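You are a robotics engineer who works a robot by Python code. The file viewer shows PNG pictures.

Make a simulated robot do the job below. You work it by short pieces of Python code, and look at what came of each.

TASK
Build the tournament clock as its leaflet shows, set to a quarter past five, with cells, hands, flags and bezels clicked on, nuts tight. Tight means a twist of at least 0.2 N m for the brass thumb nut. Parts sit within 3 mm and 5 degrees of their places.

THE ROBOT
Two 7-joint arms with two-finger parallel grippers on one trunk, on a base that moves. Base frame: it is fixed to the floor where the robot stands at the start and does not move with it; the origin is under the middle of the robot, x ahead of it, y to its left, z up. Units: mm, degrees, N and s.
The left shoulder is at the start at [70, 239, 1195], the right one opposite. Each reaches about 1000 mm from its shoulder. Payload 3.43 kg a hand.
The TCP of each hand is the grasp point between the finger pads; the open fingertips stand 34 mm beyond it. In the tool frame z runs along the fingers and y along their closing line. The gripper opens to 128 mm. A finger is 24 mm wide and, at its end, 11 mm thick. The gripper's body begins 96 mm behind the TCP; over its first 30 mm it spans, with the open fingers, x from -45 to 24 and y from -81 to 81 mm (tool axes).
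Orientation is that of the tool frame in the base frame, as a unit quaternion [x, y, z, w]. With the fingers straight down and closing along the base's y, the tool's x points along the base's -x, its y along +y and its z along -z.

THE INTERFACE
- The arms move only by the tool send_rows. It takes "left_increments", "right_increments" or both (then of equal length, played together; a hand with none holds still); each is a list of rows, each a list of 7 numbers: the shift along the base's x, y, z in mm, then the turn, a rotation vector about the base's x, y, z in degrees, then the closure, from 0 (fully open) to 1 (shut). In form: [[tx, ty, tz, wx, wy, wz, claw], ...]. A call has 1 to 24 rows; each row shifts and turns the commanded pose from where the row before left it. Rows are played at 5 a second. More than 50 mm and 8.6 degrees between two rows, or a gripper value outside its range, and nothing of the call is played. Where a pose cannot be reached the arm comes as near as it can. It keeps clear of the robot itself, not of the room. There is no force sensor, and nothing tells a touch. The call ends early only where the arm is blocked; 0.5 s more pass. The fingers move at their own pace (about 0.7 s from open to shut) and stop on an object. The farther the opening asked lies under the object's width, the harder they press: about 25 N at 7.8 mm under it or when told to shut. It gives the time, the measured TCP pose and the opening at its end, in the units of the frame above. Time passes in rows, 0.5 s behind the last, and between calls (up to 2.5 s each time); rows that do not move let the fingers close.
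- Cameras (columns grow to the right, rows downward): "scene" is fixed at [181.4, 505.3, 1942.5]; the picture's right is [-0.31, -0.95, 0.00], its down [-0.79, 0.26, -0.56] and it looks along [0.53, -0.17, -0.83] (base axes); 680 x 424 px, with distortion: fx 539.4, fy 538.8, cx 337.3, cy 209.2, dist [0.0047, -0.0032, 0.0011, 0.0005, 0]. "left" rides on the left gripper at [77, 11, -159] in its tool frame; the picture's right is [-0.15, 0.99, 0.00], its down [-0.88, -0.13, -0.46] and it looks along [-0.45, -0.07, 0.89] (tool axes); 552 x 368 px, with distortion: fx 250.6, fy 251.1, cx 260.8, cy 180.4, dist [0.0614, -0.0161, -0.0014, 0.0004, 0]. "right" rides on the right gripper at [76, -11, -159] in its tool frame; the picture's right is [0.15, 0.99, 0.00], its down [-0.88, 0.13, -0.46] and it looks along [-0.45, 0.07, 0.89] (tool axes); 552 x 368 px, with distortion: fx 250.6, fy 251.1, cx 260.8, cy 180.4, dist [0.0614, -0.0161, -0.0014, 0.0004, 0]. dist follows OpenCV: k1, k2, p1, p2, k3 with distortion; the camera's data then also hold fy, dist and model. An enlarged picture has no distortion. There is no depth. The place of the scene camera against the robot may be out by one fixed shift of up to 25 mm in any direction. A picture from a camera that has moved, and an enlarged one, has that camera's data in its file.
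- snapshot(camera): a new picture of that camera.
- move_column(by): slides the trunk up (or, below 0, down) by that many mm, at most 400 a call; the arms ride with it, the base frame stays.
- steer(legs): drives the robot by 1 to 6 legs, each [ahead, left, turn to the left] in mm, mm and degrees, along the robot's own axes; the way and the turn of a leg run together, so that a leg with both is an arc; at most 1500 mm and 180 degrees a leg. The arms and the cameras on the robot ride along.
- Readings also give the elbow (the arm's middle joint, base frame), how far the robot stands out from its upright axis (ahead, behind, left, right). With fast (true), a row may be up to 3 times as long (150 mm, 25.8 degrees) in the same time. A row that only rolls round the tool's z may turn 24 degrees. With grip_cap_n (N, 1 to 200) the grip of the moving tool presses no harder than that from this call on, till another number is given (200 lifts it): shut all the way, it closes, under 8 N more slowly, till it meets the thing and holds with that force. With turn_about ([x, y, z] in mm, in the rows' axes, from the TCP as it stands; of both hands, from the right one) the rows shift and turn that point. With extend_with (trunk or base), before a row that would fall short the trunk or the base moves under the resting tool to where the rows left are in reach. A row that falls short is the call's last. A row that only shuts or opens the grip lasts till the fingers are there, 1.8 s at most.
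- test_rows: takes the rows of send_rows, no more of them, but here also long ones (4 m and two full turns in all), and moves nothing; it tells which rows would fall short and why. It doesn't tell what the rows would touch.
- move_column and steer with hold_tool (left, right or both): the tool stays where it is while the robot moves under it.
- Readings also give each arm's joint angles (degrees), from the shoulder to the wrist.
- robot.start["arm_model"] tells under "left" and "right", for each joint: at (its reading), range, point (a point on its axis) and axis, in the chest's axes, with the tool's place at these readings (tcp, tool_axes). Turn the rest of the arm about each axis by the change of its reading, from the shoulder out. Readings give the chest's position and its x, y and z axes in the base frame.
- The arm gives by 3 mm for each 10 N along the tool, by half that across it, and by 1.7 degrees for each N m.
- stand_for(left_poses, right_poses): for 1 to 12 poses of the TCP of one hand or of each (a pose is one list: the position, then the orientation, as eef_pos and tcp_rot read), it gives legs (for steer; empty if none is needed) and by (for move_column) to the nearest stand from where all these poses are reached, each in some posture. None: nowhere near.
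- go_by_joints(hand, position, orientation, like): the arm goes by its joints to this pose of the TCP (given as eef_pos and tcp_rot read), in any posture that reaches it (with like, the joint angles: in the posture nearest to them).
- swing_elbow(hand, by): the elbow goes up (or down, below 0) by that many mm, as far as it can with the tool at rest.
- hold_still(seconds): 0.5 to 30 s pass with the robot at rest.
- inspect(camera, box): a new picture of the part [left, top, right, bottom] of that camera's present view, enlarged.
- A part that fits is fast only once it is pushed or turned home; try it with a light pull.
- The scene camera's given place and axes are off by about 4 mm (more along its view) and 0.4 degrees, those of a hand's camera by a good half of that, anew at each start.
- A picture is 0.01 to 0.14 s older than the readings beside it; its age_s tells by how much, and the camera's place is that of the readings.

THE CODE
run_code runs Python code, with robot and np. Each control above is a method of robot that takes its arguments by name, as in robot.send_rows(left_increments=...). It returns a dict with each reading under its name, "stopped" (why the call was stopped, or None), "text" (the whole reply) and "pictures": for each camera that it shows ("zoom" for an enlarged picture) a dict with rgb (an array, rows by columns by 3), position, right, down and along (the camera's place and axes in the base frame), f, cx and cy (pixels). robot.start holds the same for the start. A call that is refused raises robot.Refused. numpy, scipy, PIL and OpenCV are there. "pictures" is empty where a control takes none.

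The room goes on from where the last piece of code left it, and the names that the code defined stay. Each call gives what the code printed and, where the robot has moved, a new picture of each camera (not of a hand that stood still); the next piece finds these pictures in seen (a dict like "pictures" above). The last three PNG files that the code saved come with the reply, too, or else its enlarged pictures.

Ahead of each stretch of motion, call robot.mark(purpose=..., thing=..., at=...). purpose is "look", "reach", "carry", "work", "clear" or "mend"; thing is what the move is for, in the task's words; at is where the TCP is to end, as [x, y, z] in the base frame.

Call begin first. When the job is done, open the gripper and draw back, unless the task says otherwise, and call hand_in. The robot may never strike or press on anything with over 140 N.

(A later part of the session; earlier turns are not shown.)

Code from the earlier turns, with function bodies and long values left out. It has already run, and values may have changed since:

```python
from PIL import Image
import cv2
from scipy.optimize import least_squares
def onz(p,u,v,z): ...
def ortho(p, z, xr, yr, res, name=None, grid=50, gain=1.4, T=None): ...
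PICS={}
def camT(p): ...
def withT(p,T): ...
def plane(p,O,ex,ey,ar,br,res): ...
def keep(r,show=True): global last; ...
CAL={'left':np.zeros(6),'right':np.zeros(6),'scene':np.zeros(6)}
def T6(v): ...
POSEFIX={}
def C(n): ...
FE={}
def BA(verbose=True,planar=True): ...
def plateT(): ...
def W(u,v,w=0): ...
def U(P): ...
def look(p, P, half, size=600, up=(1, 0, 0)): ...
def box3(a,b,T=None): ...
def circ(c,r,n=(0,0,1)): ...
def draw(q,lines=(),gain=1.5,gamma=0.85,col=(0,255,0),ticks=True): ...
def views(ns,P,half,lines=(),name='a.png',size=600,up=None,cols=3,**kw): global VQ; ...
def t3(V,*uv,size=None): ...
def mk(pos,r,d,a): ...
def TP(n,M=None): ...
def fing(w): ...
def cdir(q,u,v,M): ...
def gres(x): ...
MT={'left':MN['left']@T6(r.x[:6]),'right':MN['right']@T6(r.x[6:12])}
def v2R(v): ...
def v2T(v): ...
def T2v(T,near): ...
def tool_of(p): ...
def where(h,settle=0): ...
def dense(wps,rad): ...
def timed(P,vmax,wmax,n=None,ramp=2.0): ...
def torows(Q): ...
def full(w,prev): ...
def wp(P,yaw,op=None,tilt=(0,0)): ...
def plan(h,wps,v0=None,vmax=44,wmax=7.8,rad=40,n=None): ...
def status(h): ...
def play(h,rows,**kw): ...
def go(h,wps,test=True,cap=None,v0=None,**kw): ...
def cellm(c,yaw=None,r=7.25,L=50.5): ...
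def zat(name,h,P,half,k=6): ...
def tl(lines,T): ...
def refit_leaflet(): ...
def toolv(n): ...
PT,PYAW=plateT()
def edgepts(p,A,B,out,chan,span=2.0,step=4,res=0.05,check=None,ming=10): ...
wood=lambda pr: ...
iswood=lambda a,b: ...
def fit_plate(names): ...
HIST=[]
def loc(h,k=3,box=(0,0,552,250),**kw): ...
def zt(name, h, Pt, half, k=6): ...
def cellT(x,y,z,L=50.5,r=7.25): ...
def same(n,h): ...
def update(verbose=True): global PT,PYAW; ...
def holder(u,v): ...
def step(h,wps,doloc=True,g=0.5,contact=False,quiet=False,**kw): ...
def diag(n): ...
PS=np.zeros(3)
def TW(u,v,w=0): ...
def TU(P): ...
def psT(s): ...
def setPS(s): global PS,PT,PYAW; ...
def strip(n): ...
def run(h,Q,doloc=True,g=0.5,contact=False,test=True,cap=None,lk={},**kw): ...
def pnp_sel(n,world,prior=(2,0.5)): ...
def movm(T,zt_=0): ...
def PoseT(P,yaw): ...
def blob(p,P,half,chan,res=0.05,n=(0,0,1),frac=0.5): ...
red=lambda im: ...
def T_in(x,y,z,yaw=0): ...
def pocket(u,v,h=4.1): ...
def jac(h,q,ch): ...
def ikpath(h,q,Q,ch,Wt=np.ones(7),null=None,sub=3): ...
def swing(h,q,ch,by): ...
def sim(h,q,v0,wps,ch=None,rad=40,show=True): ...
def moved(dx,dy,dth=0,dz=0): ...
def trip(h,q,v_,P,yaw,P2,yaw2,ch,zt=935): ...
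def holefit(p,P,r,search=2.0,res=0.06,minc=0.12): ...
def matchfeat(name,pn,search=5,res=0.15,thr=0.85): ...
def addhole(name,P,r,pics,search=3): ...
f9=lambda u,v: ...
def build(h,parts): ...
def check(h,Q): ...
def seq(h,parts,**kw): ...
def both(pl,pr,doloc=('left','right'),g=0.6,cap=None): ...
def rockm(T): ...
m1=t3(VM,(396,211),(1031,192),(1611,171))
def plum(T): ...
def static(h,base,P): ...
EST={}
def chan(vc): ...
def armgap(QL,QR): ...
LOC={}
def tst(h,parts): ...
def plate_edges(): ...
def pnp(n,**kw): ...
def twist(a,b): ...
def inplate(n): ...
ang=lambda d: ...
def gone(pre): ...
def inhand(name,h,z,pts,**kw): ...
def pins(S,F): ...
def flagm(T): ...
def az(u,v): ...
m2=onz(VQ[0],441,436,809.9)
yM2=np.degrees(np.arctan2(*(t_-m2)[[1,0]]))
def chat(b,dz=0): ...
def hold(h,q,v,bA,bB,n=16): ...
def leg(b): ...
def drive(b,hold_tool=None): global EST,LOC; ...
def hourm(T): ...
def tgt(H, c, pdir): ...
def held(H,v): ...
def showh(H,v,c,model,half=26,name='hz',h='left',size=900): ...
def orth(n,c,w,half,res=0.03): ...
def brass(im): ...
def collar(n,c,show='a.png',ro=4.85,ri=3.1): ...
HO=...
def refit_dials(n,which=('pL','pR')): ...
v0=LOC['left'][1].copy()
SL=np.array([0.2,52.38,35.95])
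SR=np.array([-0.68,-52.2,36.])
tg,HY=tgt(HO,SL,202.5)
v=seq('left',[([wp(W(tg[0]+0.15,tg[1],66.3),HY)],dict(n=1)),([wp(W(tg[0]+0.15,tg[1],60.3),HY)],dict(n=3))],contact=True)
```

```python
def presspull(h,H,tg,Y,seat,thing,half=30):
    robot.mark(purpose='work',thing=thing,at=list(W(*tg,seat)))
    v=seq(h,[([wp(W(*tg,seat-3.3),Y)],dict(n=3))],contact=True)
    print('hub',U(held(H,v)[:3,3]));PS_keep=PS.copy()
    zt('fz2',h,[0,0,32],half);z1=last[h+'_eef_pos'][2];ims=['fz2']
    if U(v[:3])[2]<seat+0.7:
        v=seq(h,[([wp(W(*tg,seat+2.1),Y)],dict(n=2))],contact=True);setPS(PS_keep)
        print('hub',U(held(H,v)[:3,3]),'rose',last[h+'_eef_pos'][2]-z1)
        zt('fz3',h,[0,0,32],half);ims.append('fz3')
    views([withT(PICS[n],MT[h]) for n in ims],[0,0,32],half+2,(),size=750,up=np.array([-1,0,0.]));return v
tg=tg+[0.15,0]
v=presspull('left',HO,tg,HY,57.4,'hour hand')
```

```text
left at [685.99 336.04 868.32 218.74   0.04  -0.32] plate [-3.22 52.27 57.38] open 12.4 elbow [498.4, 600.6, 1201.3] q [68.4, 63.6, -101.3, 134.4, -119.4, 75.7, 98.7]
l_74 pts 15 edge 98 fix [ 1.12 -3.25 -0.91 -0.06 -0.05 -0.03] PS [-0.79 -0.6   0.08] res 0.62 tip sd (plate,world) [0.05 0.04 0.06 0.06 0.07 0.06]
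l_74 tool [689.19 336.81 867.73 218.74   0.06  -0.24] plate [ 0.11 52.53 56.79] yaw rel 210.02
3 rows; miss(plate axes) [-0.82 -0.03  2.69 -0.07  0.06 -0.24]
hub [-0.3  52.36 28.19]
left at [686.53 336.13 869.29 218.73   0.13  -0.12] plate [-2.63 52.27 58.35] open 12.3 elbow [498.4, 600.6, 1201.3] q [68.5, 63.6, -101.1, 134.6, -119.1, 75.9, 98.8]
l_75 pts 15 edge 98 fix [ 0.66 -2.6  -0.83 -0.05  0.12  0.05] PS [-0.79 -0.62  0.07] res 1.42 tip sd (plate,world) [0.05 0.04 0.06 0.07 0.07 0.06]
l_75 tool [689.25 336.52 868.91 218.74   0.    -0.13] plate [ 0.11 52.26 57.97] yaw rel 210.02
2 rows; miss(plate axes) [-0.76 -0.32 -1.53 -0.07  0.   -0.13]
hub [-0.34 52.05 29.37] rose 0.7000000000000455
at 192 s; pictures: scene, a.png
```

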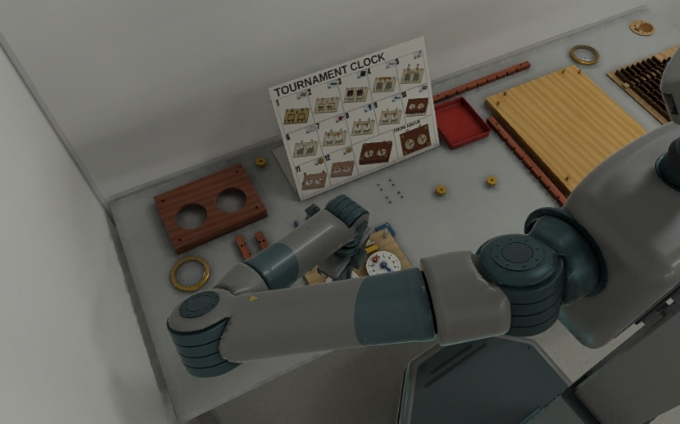

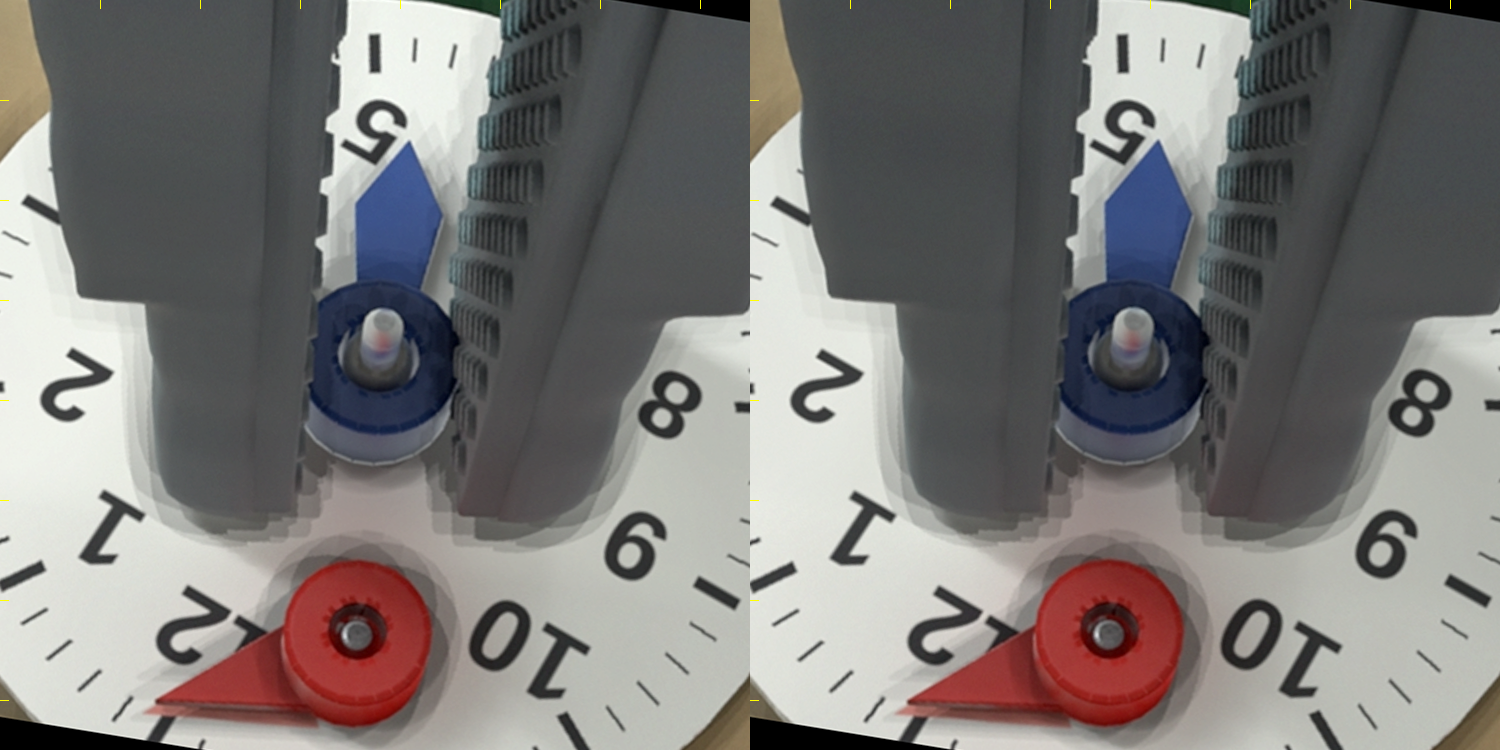

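```python
robot.mark(purpose='clear',thing='hour hand',at=list(W(*tg,57.4)))
seq('left',[([wp(W(tg[0]+0.3,tg[1]+0.2,57.6),HY)],dict(n=1)),('grip',19)],doloc=False,contact=True)
print(m1,[k for k in FE if k.startswith('m')]);yM1=137.8
EST['right']=where('right')
robot.mark(purpose='reach',thing='minute hand',at=[*m1[:2],838])
pl=[([wp(W(*tg,85),HY),wp(W(tg[0],tg[1]+25,112),HY-6,21),wp([m1[0]+8,m1[1]-35,915],yM1+5,22),wp([*m1[:2],885],yM1,22),wp([*m1[:2],857],yM1,22)],dict(rad=28))]
pr=[([wp([m2[0],m2[1]-5,950],-130,21),wp([*m2[:2],900],-135,21),wp([*m2[:2],860],-135,21)],dict(rad=28,n=14))]
both(pl,pr,doloc=('left',),g=0.55)
zat('m1h','left',m1,42);same('m1h','left');zat('m2h','right',m2,42)
def minm(T): return tl(circ((0,0,0),6)+circ((0,0,0),2.1)+circ((0,0,-9),6)+[np.array([[5.5,1.7,-7.9],[24,2.8,-7.9],[34,0,-7.9],[24,-2.8,-7.9],[5.5,-1.7,-7.9]])],T)
V1=views(['m1h'],m1,42,minm(PoseT(m1,yM1)),size=850);V2=views(['m2h'],m2,42,minm(PoseT(m2,yM2)),size=850,name='b.png')
```

```text
left at [686.52 334.95 868.08 219.25   0.11  -0.05] plate [-2.82 51.1  57.14] open 19.4 elbow [501.0, 601.6, 1197.8] q [68.3, 63.5, -101.1, 134.5, -119.2, 75.9, 99.3]
2 rows; miss(plate axes) [-4.   -1.66 -0.46  0.43  0.11 -0.05]
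[619.25 618.3  809.87] ['mA', 'mB', 'm1']
left predicted q [  73.   89. -106.  107. -101.   60.  -37.] elbow [ 326.  610. 1268.] wall min 46 tightest j4 7
left at [614.15 619.19 858.54 138.12  -0.12   0.28] plate [-31.22 343.03  47.59] open 21.6 elbow [326.2, 613.7, 1266.0] q [72.0, 88.8, -103.7, 106.7, -100.3, 60.0, -36.7]
l_76 pts 0 edge 0 fix [0. 0. 0. 0. 0. 0.] PS [-0.79 -0.6   0.08] res 0.00 tip sd (plate,world) [1.34 0.99 0.91 0.94 0.94 0.91]
l_76 tool [614.15 619.19 858.54 138.12  -0.12   0.28] plate [-31.22 343.03  47.59] yaw rel 129.39
left 14 rows; miss [-4.91  1.65  1.54  0.32 -0.12  0.28]
right at [ 799.05 -649.21  861.25 -134.94   -0.05   -0.01] plate [ -40.9  -938.74   50.31] open 21.0 elbow [518.1, -700.7, 1282.3] q [85.2, 110.9, -119.4, 109.4, -100.6, 57.5, -28.4]
right 14 rows; miss [ 1.6  -0.36  1.25  0.06 -0.05 -0.01]
at 197 s; pictures: scene, right, left, a.png, b.png
```

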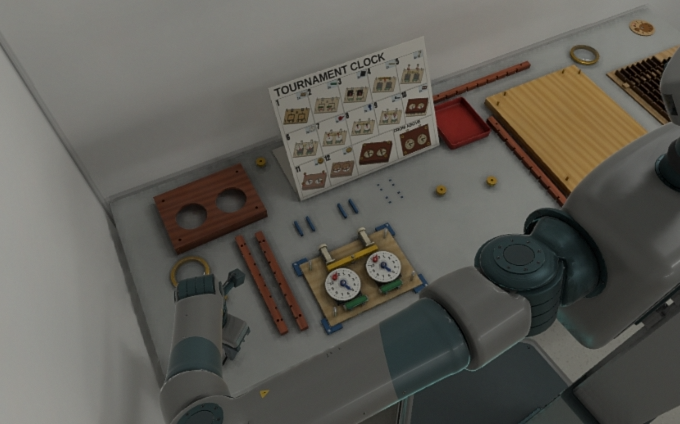

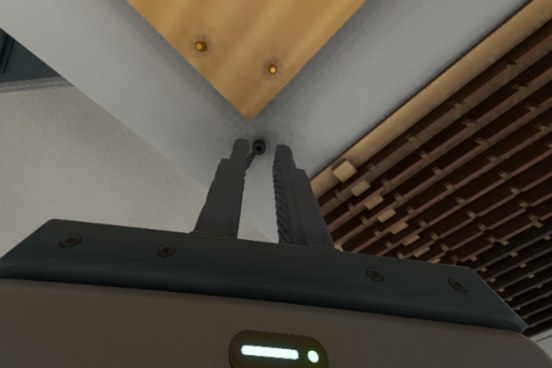

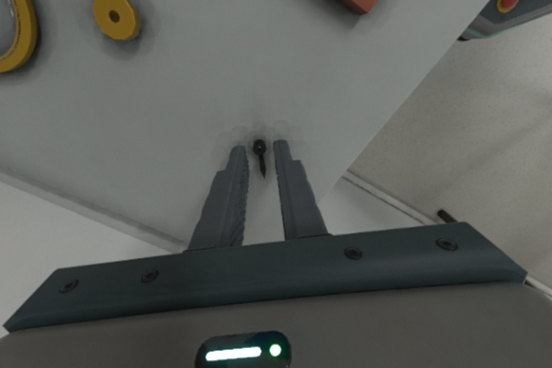

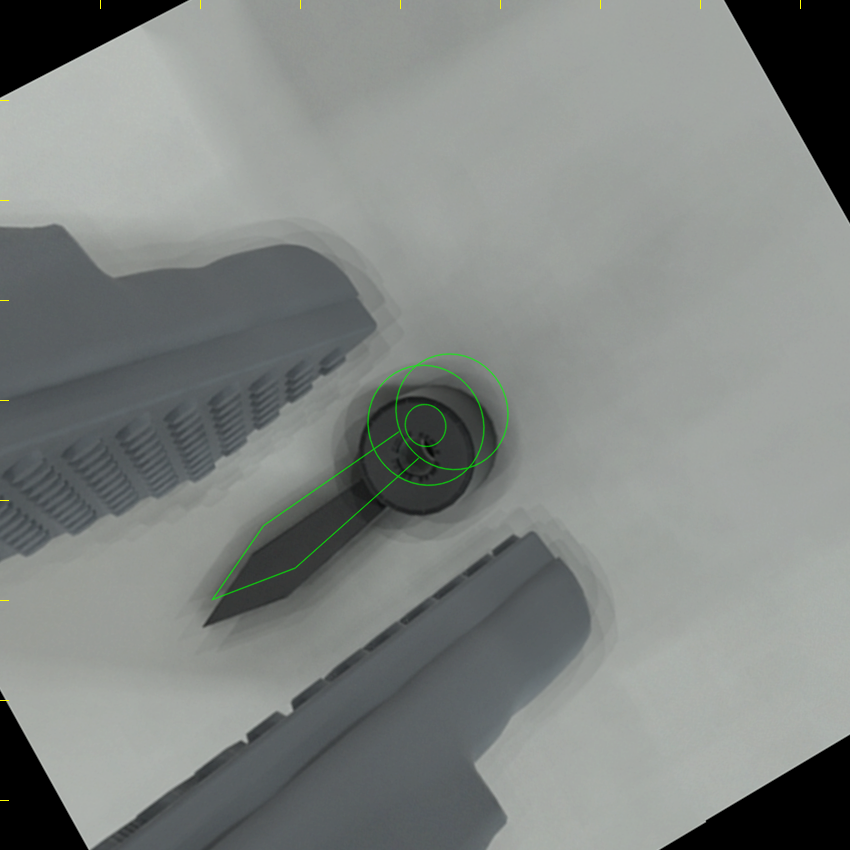

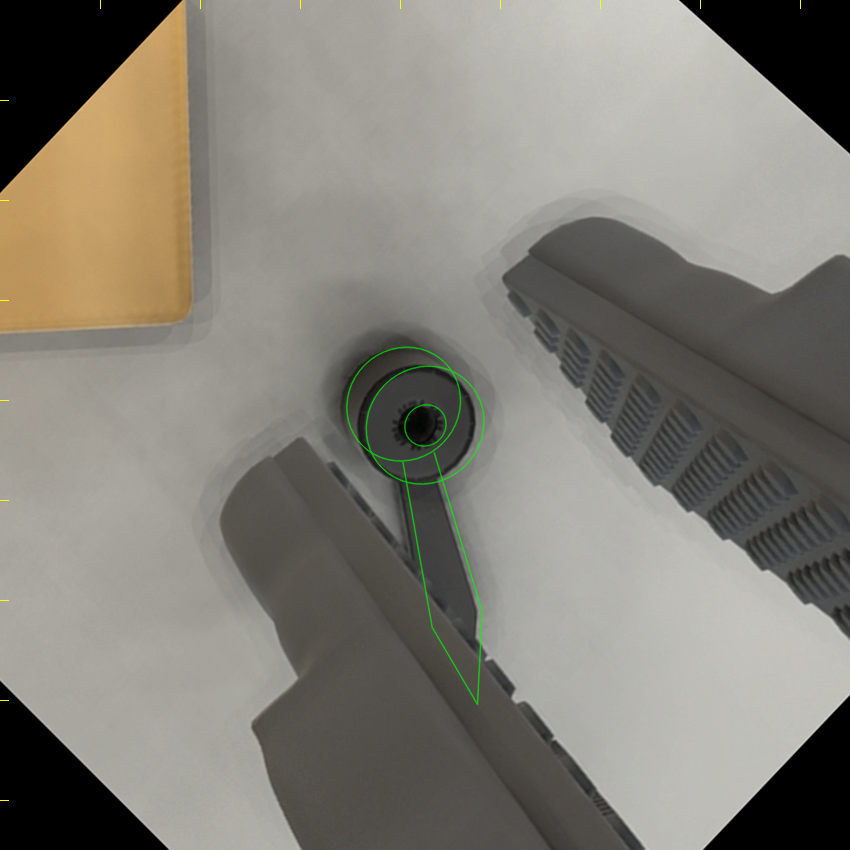

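```python
def reloc(h,dw):
    n=LOC[h][0];p0=PICS[n];T0=camT(p0)@T6(CAL[h]);POSEFIX[n]=np.r_[T0[:3,:3].T@np.array(dw,float),0,0,0]
    v=pnp(n);LOC[h]=(n,v,last['time']);print('tool',v);return v
print(onz(V1[0],416,456,809.87)-m1)
d=m1-onz(V1[0],416,456,809.87);v=reloc('left',d);same('m1h','left')
cmd=HIST[-2][2][:6];EST['left']=cmd+0.6*(v-cmd);print(v-cmd)
m2b=onz(V2[0],416.5,425,809.9);print(m2b-m2,onz(V2[0],190,320,815))
vr=where('right');print(vr,EST['right'])
V1=views(['m1h'],m1,42,minm(PoseT(m1,yM1)),size=850);V2=views(['m2h'],m2,42,minm(PoseT(m2b,yM2)),size=850,name='b.png')
```

```text
[-3.27  0.44  0.  ]
l_76 pts 1 edge 0 fix [-1.09 -1.07 -2.07  0.03 -0.03 -0.  ] PS [-0.79 -0.6   0.08] res 0.88 tip sd (plate,world) [1.35 0.52 2.15 0.89 0.55 2.15]
tool [616.32 618.41 859.84 138.11  -0.13   0.24]
[-2.93  0.11  2.84  0.31 -0.13  0.24]
[-0.08  0.86  0.  ] [ 806.46 -623.66  815.  ]
[ 799.05 -649.21  861.25 -134.94   -0.05   -0.01] [ 797.82 -649.13  860.31 -134.99   -0.01   -0.  ]
at 197 s; pictures: a.png, b.png
```

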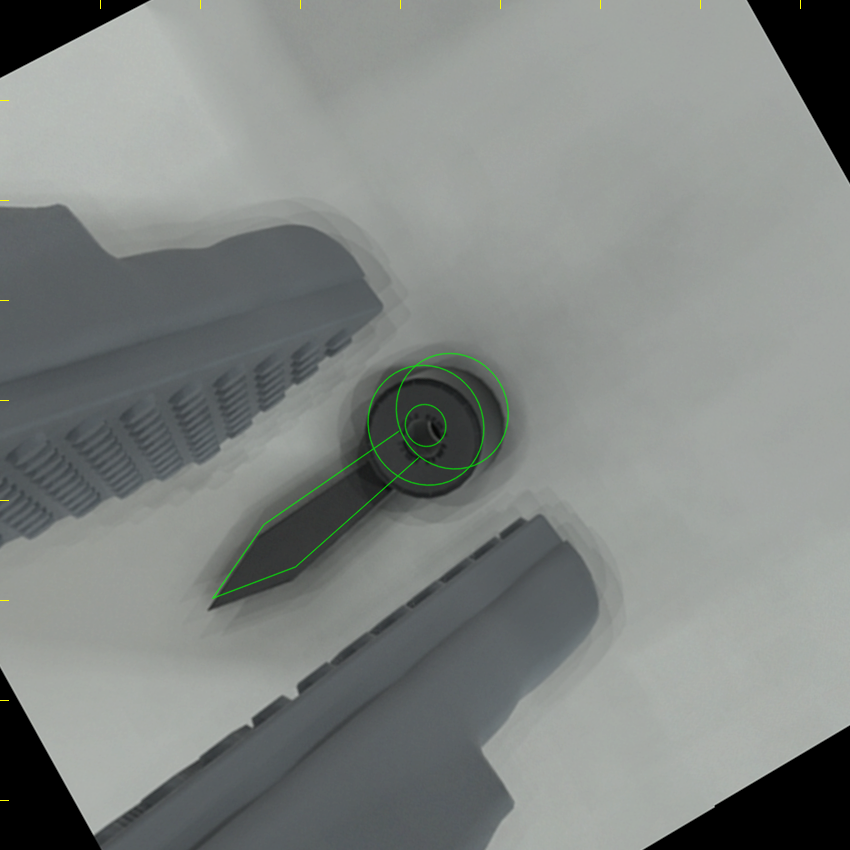

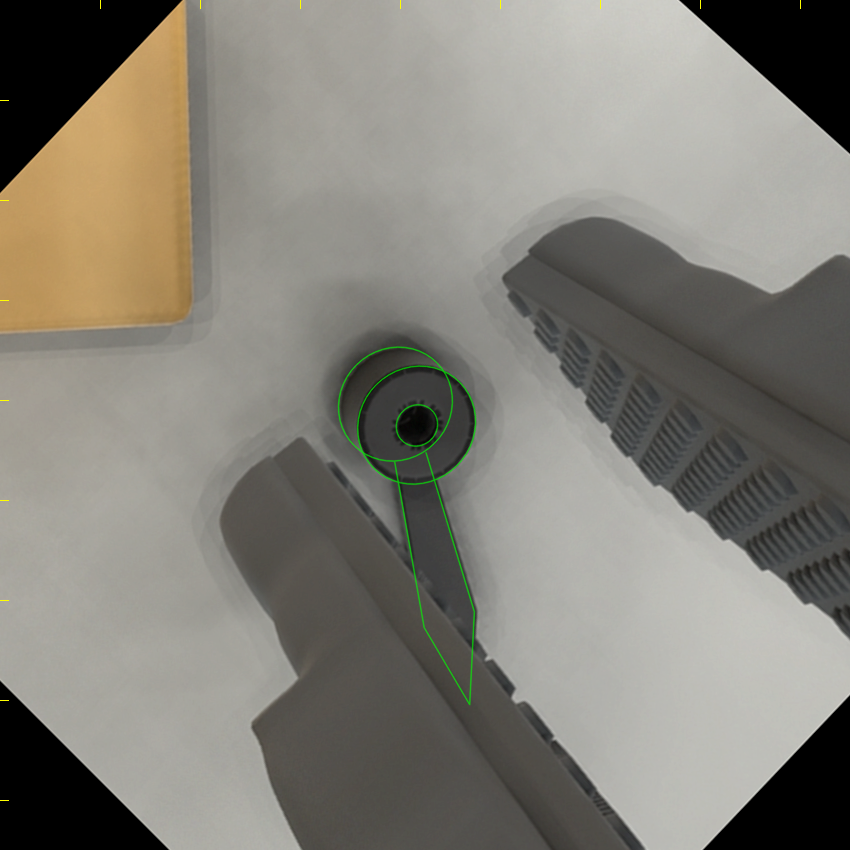

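```python
gone('m1')
def rimfit(p,P,r=5.78,search=4,res=0.05):
    half=r+search+1;im=plane(p,np.array(P,float),[1,0,0],[0,1,0],(-half,half+res/2),(-half,half+res/2),res).astype(np.float32).mean(2);im=np.log(cv2.GaussianBlur(im,(0,0),0.12/res)+5)
    th=np.linspace(0,2*np.pi,72,endpoint=False);c,s=np.cos(th),np.sin(th);S=lambda x,y:cv2.remap(im,((x+half)/res).astype(np.float32),((y+half)/res).astype(np.float32),cv2.INTER_LINEAR)
    def sc(X,Y,r): return np.clip(np.minimum(S(X+(r-.55)*c,Y+(r-.55)*s),S(X+(r+.55)*c,Y+(r+.55)*s))-S(X+r*c,Y+r*s),-.1,.3).mean(1)
    g=np.arange(-search,search+.01,0.15);X,Y=[a.ravel()[:,None] for a in np.meshgrid(g,g)];k=sc(X,Y,r).argmax();x,y=X[k,0],Y[k,0]
    g=np.arange(-.3,.31,0.03);X,Y=[a.ravel()[:,None] for a in np.meshgrid(x+g,y+g)]
    best=max((sc(X,Y,rr).max(),rr,sc(X,Y,rr).argmax()) for rr in np.arange(r-.2,r+.2,0.02))
    return np.array(P,float)+[X[best[2],0],Y[best[2],0],0],best[1],best[0]
def rel(h,P,name):
    # TCP place such that the hub seen in the picture is at P
    LOC[h]=None;v=where(h);zat(name,h,P,40);m=rimfit(C(name),P,search=5);v=v.copy();v[:2]+=P[:2]-m[0][:2];print(h,'rim',m[1:],'tcp-hub',v[:3]-P);return v
m2=m2b
vl=rel('left',m1,'m1i');vr=rel('right',m2,'m2i');vl[2]-=0.4
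for h,v,H in(('left',vl,HIST[-2]),('right',vr,HIST[-1])): c=H[2][:6];EST[h]=c+0.6*(v-c);print(h,H[0],v-c)
both([([wp([*m1[:2],848],yM1,22),wp([*m1[:2],837.6],yM1,22)],dict(n=3,rad=8))],[([wp([*m2[:2],848],-135,21),wp([*m2[:2],837.6],-135,21)],dict(n=3,rad=8))],doloc=())
vl=rel('left',m1,'m1i');vr=rel('right',m2,'m2i')
V=views(['m1i'],m1,30,(),size=700);V=views(['m2i'],m2,30,(),size=700,name='b.png')
```

```text
left rim (np.float64(5.6999999999999975), np.float32(0.23210038)) tcp-hub [-1.9   0.4  48.67]
right rim (np.float64(5.659999999999998), np.float32(0.28487)) tcp-hub [ 1.74 -0.98 51.35]
left left [-1.9   0.4   1.14  0.32 -0.12  0.28]
right right [ 1.66 -0.12  1.25  0.06 -0.05 -0.01]
left predicted q [  70.   87. -105.  105. -101.   57.  -36.] elbow [ 334.  614. 1263.] wall min 44 tightest j4 38
left at [618.04 617.86 837.6  138.08   0.04  -0.06] plate [-27.58 341.13  26.66] open 21.6 elbow [336.0, 614.1, 1260.7] q [70.0, 87.2, -104.7, 105.3, -101.6, 56.6, -35.8]
left 3 rows; miss [-1.26 -0.25  0.    0.28  0.04 -0.06]
right at [ 796.94 -649.03  837.83 -134.97   -0.1     0.02] plate [ -42.96 -938.24   26.89] open 21.0 elbow [533.0, -697.8, 1278.2] q [84.5, 108.9, -123.1, 107.8, -101.4, 53.1, -27.4]
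right 3 rows; miss [-0.51 -0.72  0.23  0.03 -0.1   0.02]
left rim (np.float64(5.679999999999998), np.float32(0.2516141)) tcp-hub [ 0.4  -0.42 27.73]
right rim (np.float64(5.679999999999998), np.float32(0.28891376)) tcp-hub [-0.4  -0.83 27.93]
at 198 s; pictures: scene, right, left, a.png, b.png
```

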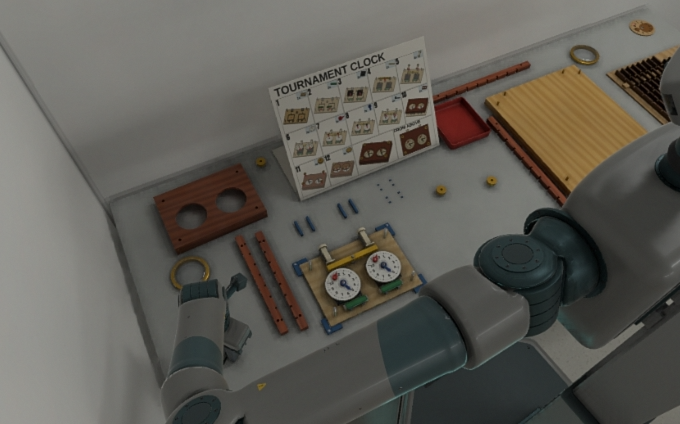

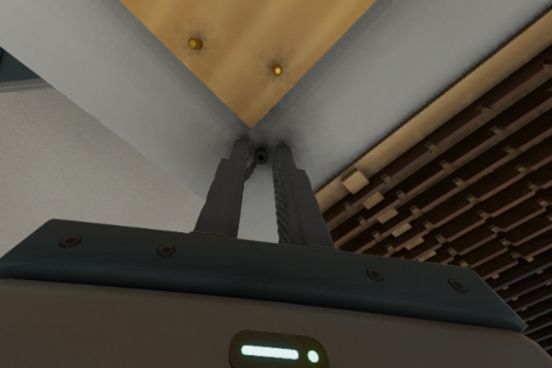

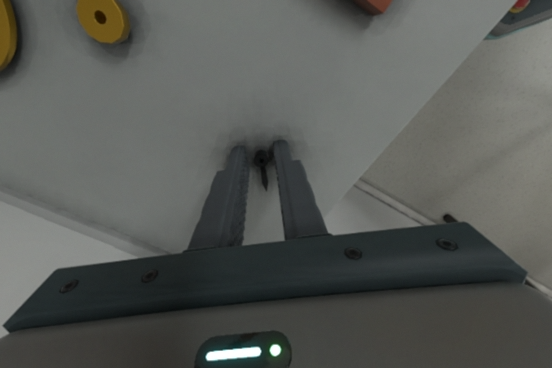

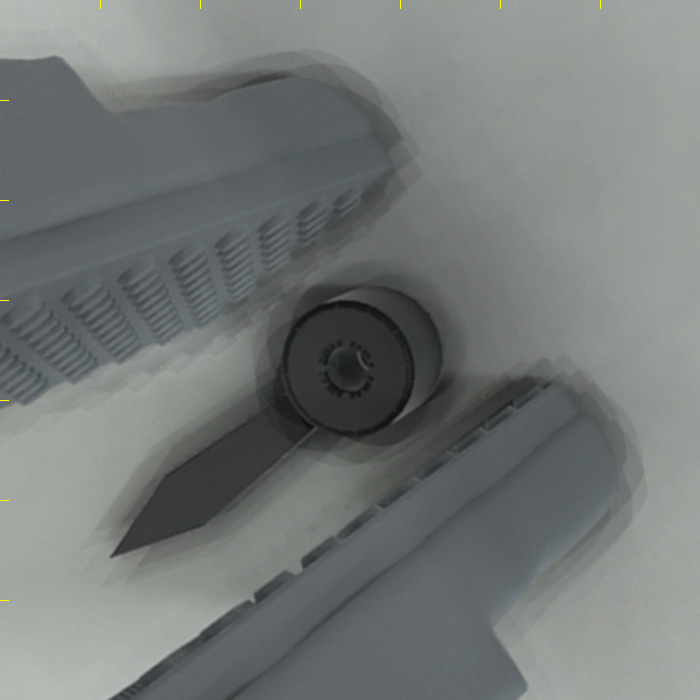

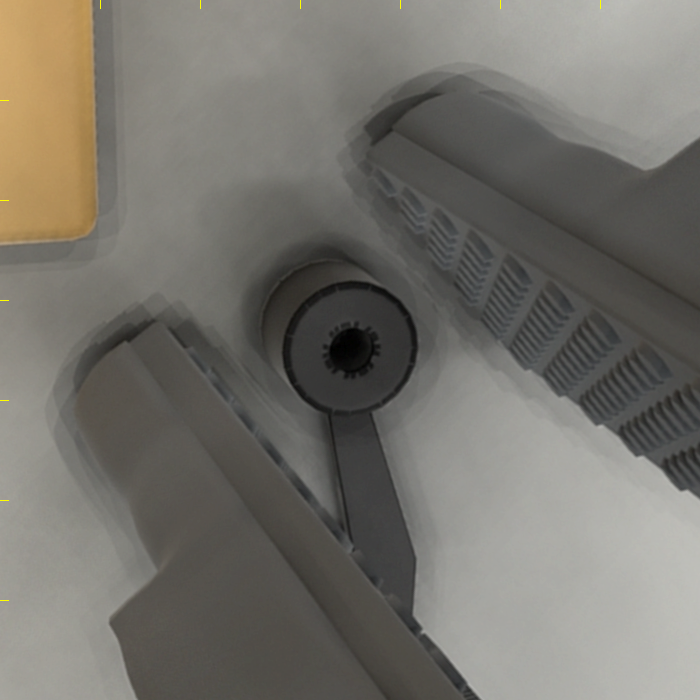

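```python
both([('grip',0)],[('grip',0)],doloc=(),cap=25)
MH={}
for h,z,a in(('left',27.5,yM1-vl[3]),('right',27.8,yM2-vr[3])):
    p=zt('mg'+h,h,[0,0,30],34);pp=withT(PICS['mg'+h],np.linalg.inv(T_in(0,0,z))@MT[h]);m=rimfit(pp,[0,0,0],r=5.68,search=2.5);print(h,m)
    MH[h]=dict(f=m[0][0],l=m[0][1],a=a,z=z)
    V=views([p],[-8,0,z+2],30,minm(T_in(-m[0][0],m[0][1],z,a)),size=850,up=np.array([-1,0,0.]),name=h+'.png',gain=2.2)
print(MH)
```

```text
left predicted q [  70.   87. -105.  105. -101.   57.  -36.] elbow [ 336.  614. 1262.] wall min 44 tightest j4 39
left at [617.84 618.34 837.23 138.08   0.03  -0.02] plate [-27.71 341.63  26.28] open 11.0 elbow [336.0, 614.1, 1260.7] q [69.9, 87.2, -104.7, 105.2, -101.5, 56.6, -35.9]
left 1 rows; miss [-1.08  0.32 -0.37  0.21  0.02 -0.01]
right at [ 795.14 -648.22  838.45 -135.03   -0.08    0.32] plate [ -44.62 -937.17   27.51] open 10.2 elbow [530.8, -699.4, 1281.0] q [84.5, 108.8, -123.1, 107.7, -101.4, 53.2, -27.3]
right 1 rows; miss [-2.04  0.52  0.79 -0.03 -0.06  0.32]
left (array([1.01, 0.02, 0.  ]), np.float64(5.579999999999997), np.float32(0.16409005))
right (array([-0.37,  0.02,  0.  ]), np.float64(5.639999999999996), np.float32(0.17748111))
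{'left': {'f': np.float64(1.0099999999999976), 'l': np.float64(0.01999999999999824), 'a': np.float64(-0.28180788408218405), 'z': 27.5}, 'right': {'f': np.float64(-0.37000000000000155), 'l': np.float64(0.01999999999999824), 'a': np.float64(-23.189775046849718), 'z': 27.8}}
at 199 s; pictures: scene, right, left, left.png, right.png
```

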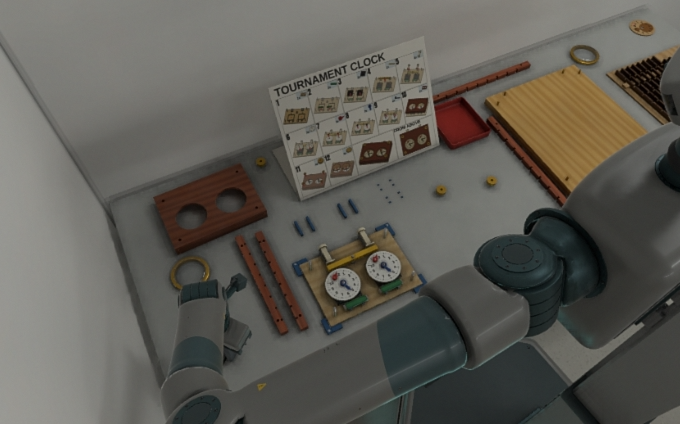

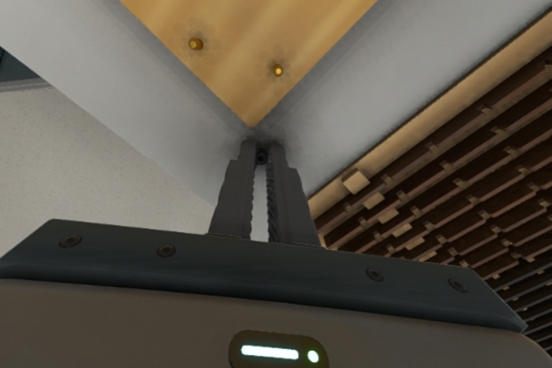

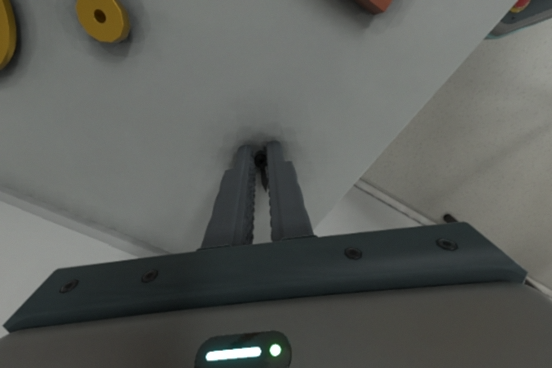

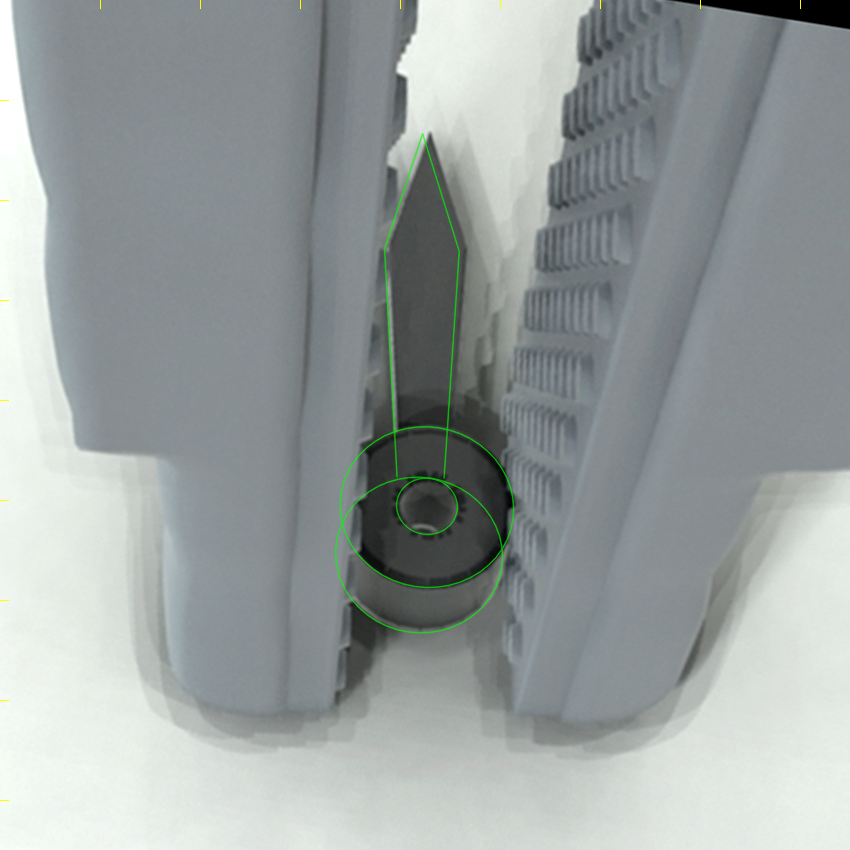

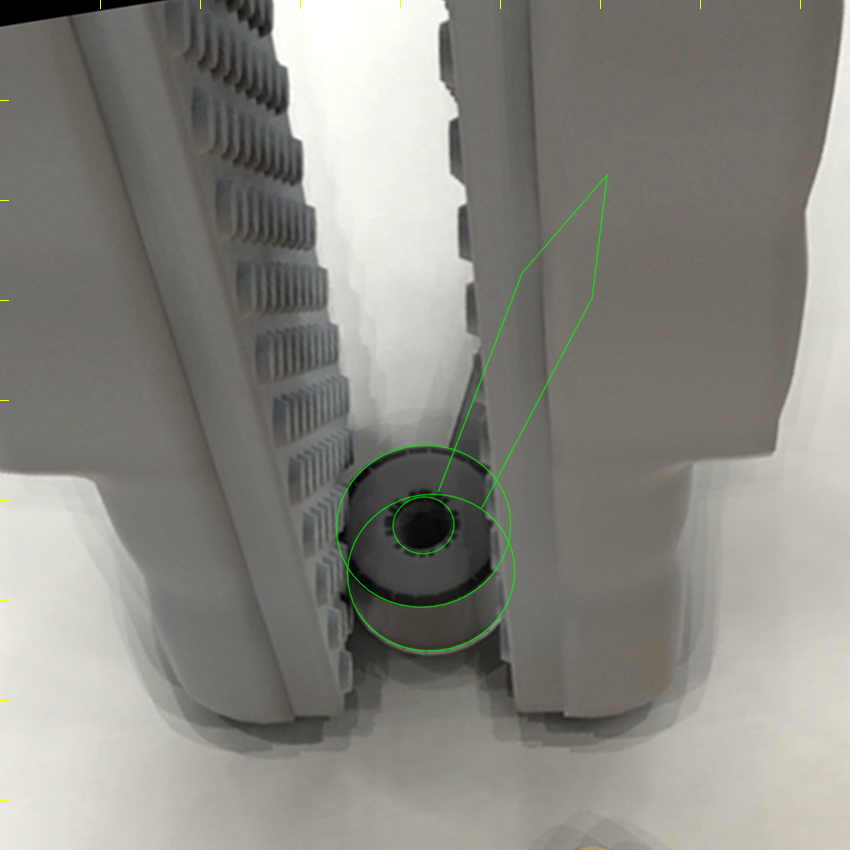

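```python
MH['left'].update(a=-1.0,l=-0.08)
p1=C('m2i');c1=rimfit(p1,m2,r=5.68,search=3)[0];T1=PoseT(c1,yM2)
H=MH['right'];p2=withT(PICS['mgright'],MT['right']);T2=T_in(-H['f'],H['l'],H['z'],H['a'])
ims=[ortho(p_,-7.9,(-12,30),(-14,14),0.04,gain=2.2,T=T_) for p_,T_ in((p1,T1),(p2,T2))]
Image.fromarray(np.hstack(ims)).save('a.png')
for im in ims:
    g=cv2.GaussianBlur(im.astype(np.float32).mean(2),(0,0),2);o=[]
    for x in (10,11,12,13,14,15):
        row=g[int((30-x)/0.04)];ys=14-np.arange(len(row))*0.04;m=(ys>1.2)&(ys<3.6);d=-np.gradient(row)*m;o.append(ys[d.argmax()])
    print(np.round(o,2))
```

```text
[2.32 2.4  2.44 2.52 2.6  2.68]
[2.52 2.64 2.76 2.88 3.   3.16]
at 199 s; pictures: a.png
```

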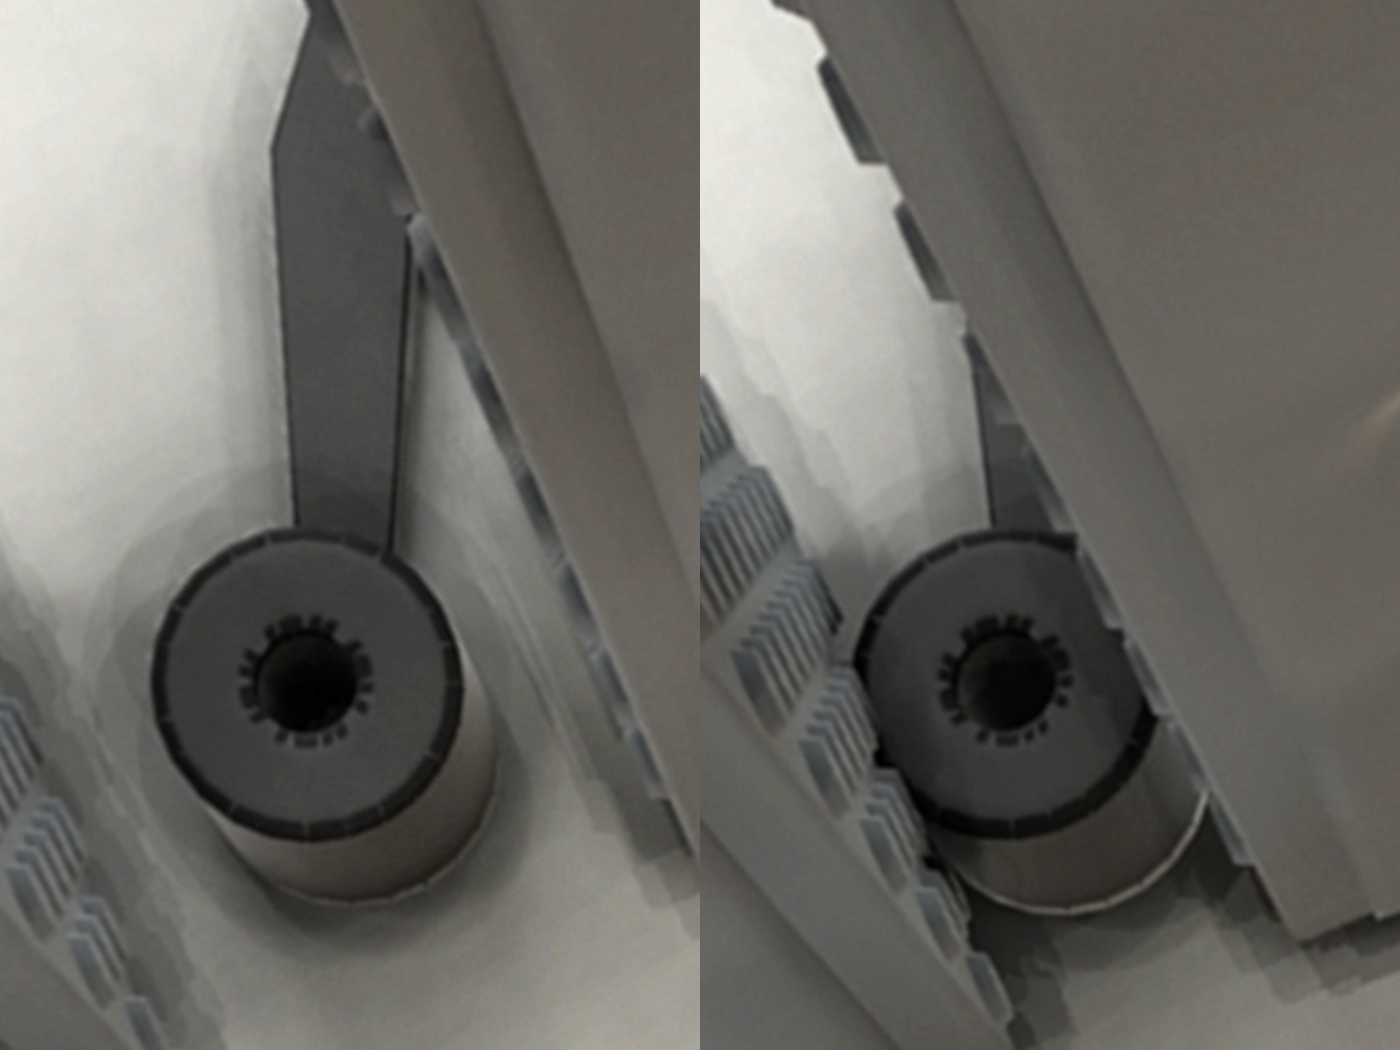

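```python
MH['right']['a']=-21.7
SL=np.array([-0.2,52.3,35.95])
tg,HY=tgt(MH['left'],SL,270);print(tg,HY)
robot.mark(purpose='carry',thing='minute hand',at=list(W(*tg,65.6)))
pl=[([wp([*m1[:2],872],yM1),wp([m1[0]+10,m1[1]-45,924],yM1+10),wp(W(0,80,113),HY-8),wp(W(*tg,93),HY),wp(W(*tg,76.5),HY)],dict(rad=28))]
pr=[([wp([*m2[:2],875],-135),wp([m2[0]+15,m2[1]+50,935],-130),wp([870,-300,935],-95),wp([850,-80,935],-70)],dict(rad=35,n=len(build('left',pl))-1))]
print(len(build('left',pl)),len(build('right',pr)))
both(pl,pr,doloc=('left','right'),g=0.55)
v=LOC['left'][1];V=showh(MH['left'],v,SL,minm,half=30);diag(LOC['left'][0])
```

```text
[-0.14 53.31] 279.7266403082691
23 23
left predicted q [  68.   64.  -97.  136. -116.   79.  159.] elbow [ 494.  602. 1205.] wall min 43 tightest j4 7
left at [689.96 336.12 885.73 279.54  -0.23  -0.07] plate [ 0.76 51.73 74.79] open 11.0 elbow [497.2, 603.7, 1203.9] q [69.0, 64.5, -98.6, 136.0, -116.8, 77.9, 159.2]
l_77 pts 7 edge 57 fix [ 1.93 -3.06 -0.68 -0.05 -0.18 -0.05] PS [-0.79 -1.13 -0.03] res 0.79 tip sd (plate,world) [0.08 0.07 0.08 0.12 0.07 0.08]
l_77 tool [691.27 339.02 885.   279.5   -0.28   0.11] plate [ 2.4  54.94 74.05] yaw rel 270.88
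left 22 rows; miss [ 2.63  1.1  -2.45 -0.22 -0.28  0.11]
right at [850.38 -81.46 934.81 -70.12   0.04  -0.08] plate [  96.7  -384.64  123.86] open 10.1 elbow [939.2, -403.6, 1247.3] q [84.7, 37.2, -105.9, 131.4, -106.3, 78.4, 2.1]
r_78 pts 22 edge 0 fix [ 0.75 -0.64  1.16  0.12 -0.01  0.04] PS [-0.79 -1.13 -0.03] res 0.35 tip sd (plate,world) [1.06 0.42 0.27 0.14 0.12 0.27]
r_78 tool [850.82 -80.79 933.33 -70.16   0.15  -0.02] plate [  97.24 -384.04  122.38] yaw rel -78.78
right 22 rows; miss [ 0.69 -0.9  -1.67 -0.16  0.15 -0.02]
hub [ 2.26 53.8  46.56] target [-0.2  52.3  35.95] dir 269.9
jFL [0.03 0.  ]; jNL [-0.04 -0.  ]; pL6 [ 0.03 -0.14]; pL7 [-0.06 -0.14]; pL8 [-0.07 -0.02]; pL9 [-0.12  0.06]; pL10 [-0.09  0.21]; 
near 38 -0.00 -0.05 -0.05; far 34 -0.03 -0.01 0.18; left 42 0.47 0.59 0.53;
at 205 s; pictures: scene, right, left, a.png
```

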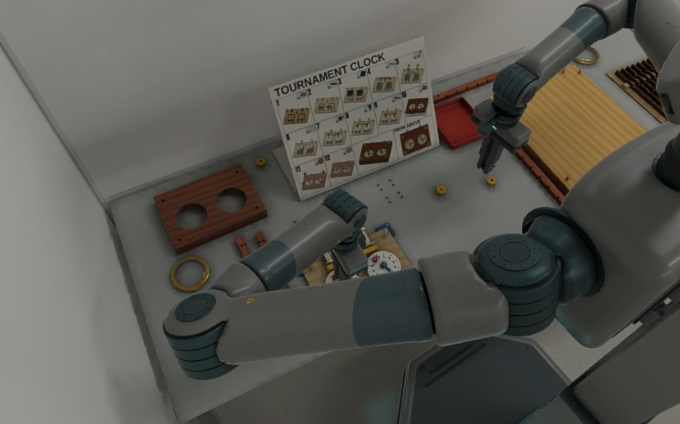

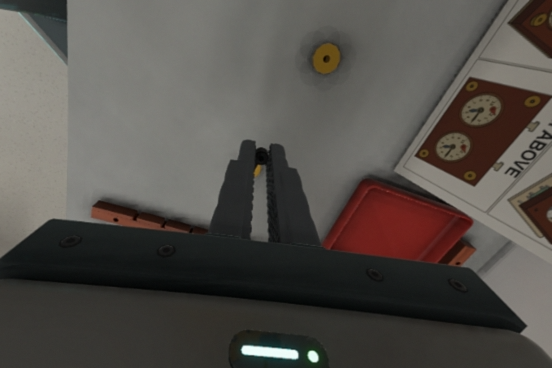

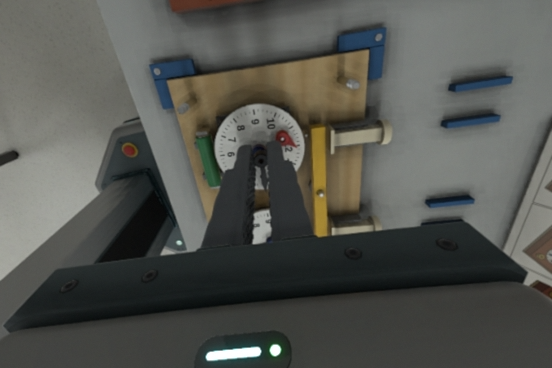

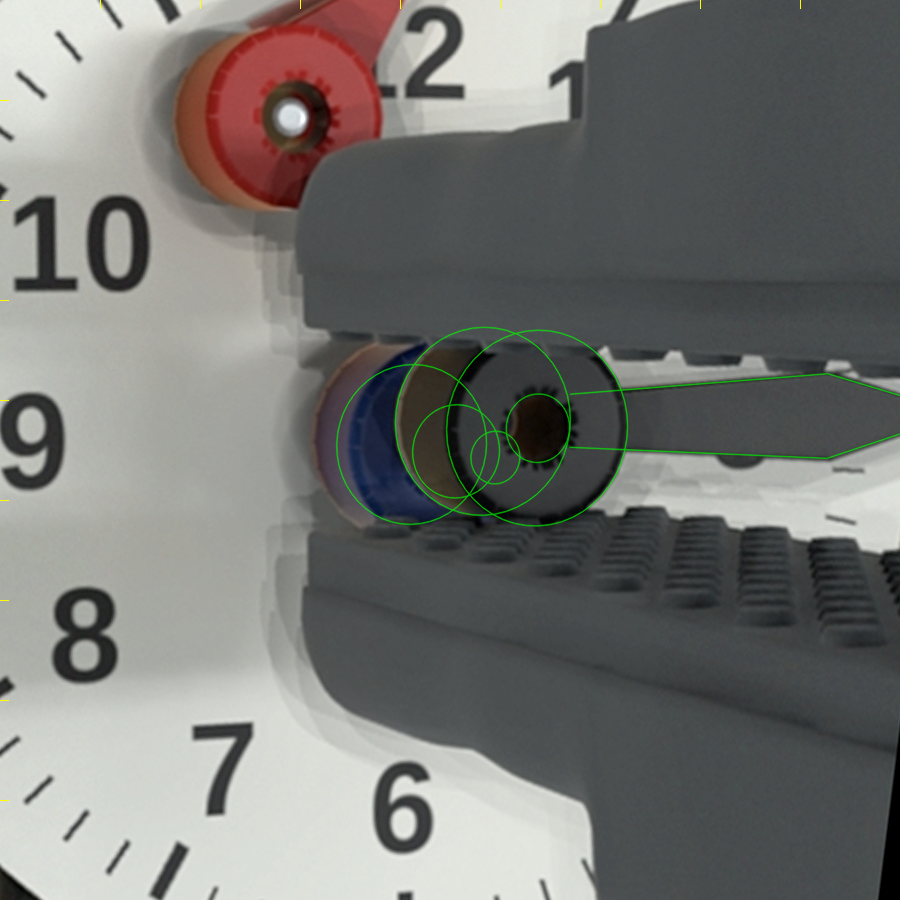

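```python
v=refit_dials(LOC['left'][0],('pL',));same('hz','left')
def shaftfit(n,c,name='a.png'):
    im=orth(n,c,28.8,12,0.03).astype(np.float32);b=cv2.GaussianBlur(im[...,2]-im[...,0],(0,0),2);half=12;res=0.03
    S=lambda p:cv2.remap(b,((half-p[...,1])/res).astype(np.float32),((half-p[...,0])/res).astype(np.float32),cv2.INTER_LINEAR)
    return im
fp=W(SL[0]+21.64,SL[1]+10.65,27.9)
V=views(['hz'],W(SL[0]+10,SL[1]+5,28),22,circ(fp,1.1)+circ(fp+[0,0,0.9],6)+circ(W(*SL[:2],28.8),7)+circ(W(*SL[:2],20.8),7),size=1100)
print('hub',U(held(MH['left'],v)[:3,3]))
```

```text
l_77 pts 2 edge 57 fix [ 0.89 -2.93 -0.62 -0.02  0.02  0.04] PS [-0.79 -1.13 -0.07] res 0.47 tip sd (plate,world) [0.11 0.31 0.07 0.13 0.07 0.07]
pL 5 shift [-0.17  0.07  0.44] rms 0.02 centre [ 0.46 52.43] rot -0.09
l_77 pts 7 edge 57 fix [ 0.89 -2.93 -0.61 -0.02  0.02  0.04] PS [-0.8  -1.12 -0.07] res 0.44 tip sd (plate,world) [0.05 0.05 0.07 0.09 0.07 0.07]
hub [ 1.92 53.79 46.52]
at 205 s; pictures: a.png
```

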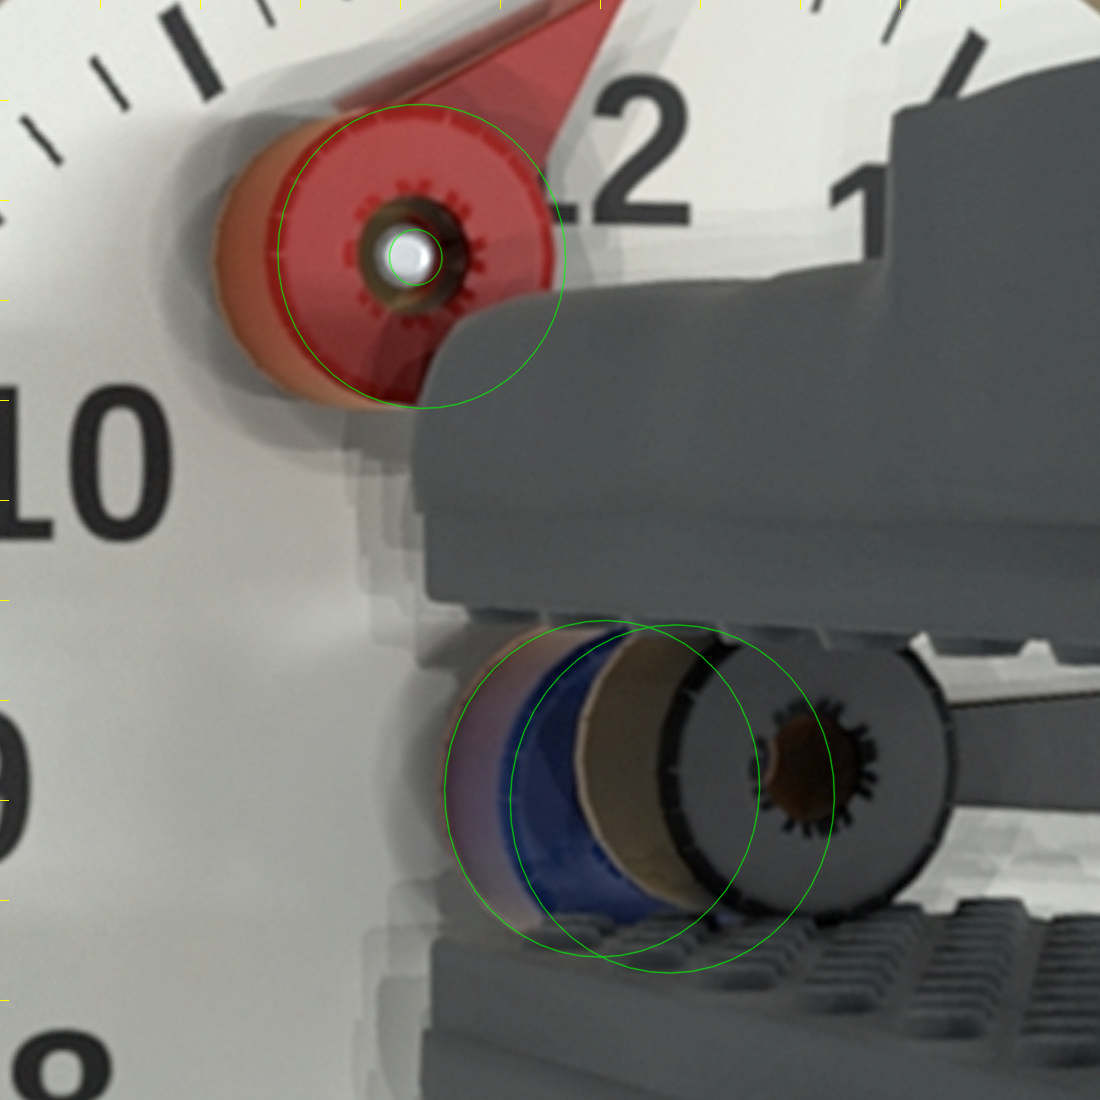

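```python
SL=np.array([-0.15,52.68,35.95]);tg,HY=tgt(MH['left'],SL,270)
c=HIST[-2][2][:6];EST['left']=c+0.7*(v-c)
v=seq('left',[([wp(W(*tg,74.0),HY)],dict(n=1))],g=0.7)
V=showh(MH['left'],v,SL,minm,half=24)
```

```text
left at [689.68 336.78 885.44 279.6   -0.02   0.46] plate [ 0.46 52.96 74.49] open 11.0 elbow [499.1, 603.8, 1205.6] q [69.0, 64.2, -98.6, 135.9, -116.4, 78.3, 159.2]
l_79 pts 6 edge 56 fix [ 0.44 -1.97  0.4  -0.09 -0.02  0.09] PS [-0.77 -1.15 -0.06] res 0.39 tip sd (plate,world) [0.05 0.05 0.07 0.1  0.07 0.07]
l_79 tool [690.03 338.11 884.29 279.51  -0.11   0.44] plate [ 0.99 54.24 73.35] yaw rel 270.93
1 rows; miss(plate axes) [ 1.09  0.52 -0.65 -0.06 -0.11  0.44]
hub [ 0.71 53.21 45.85] target [-0.15 52.68 35.95] dir 269.9
at 206 s; pictures: scene, a.png
```

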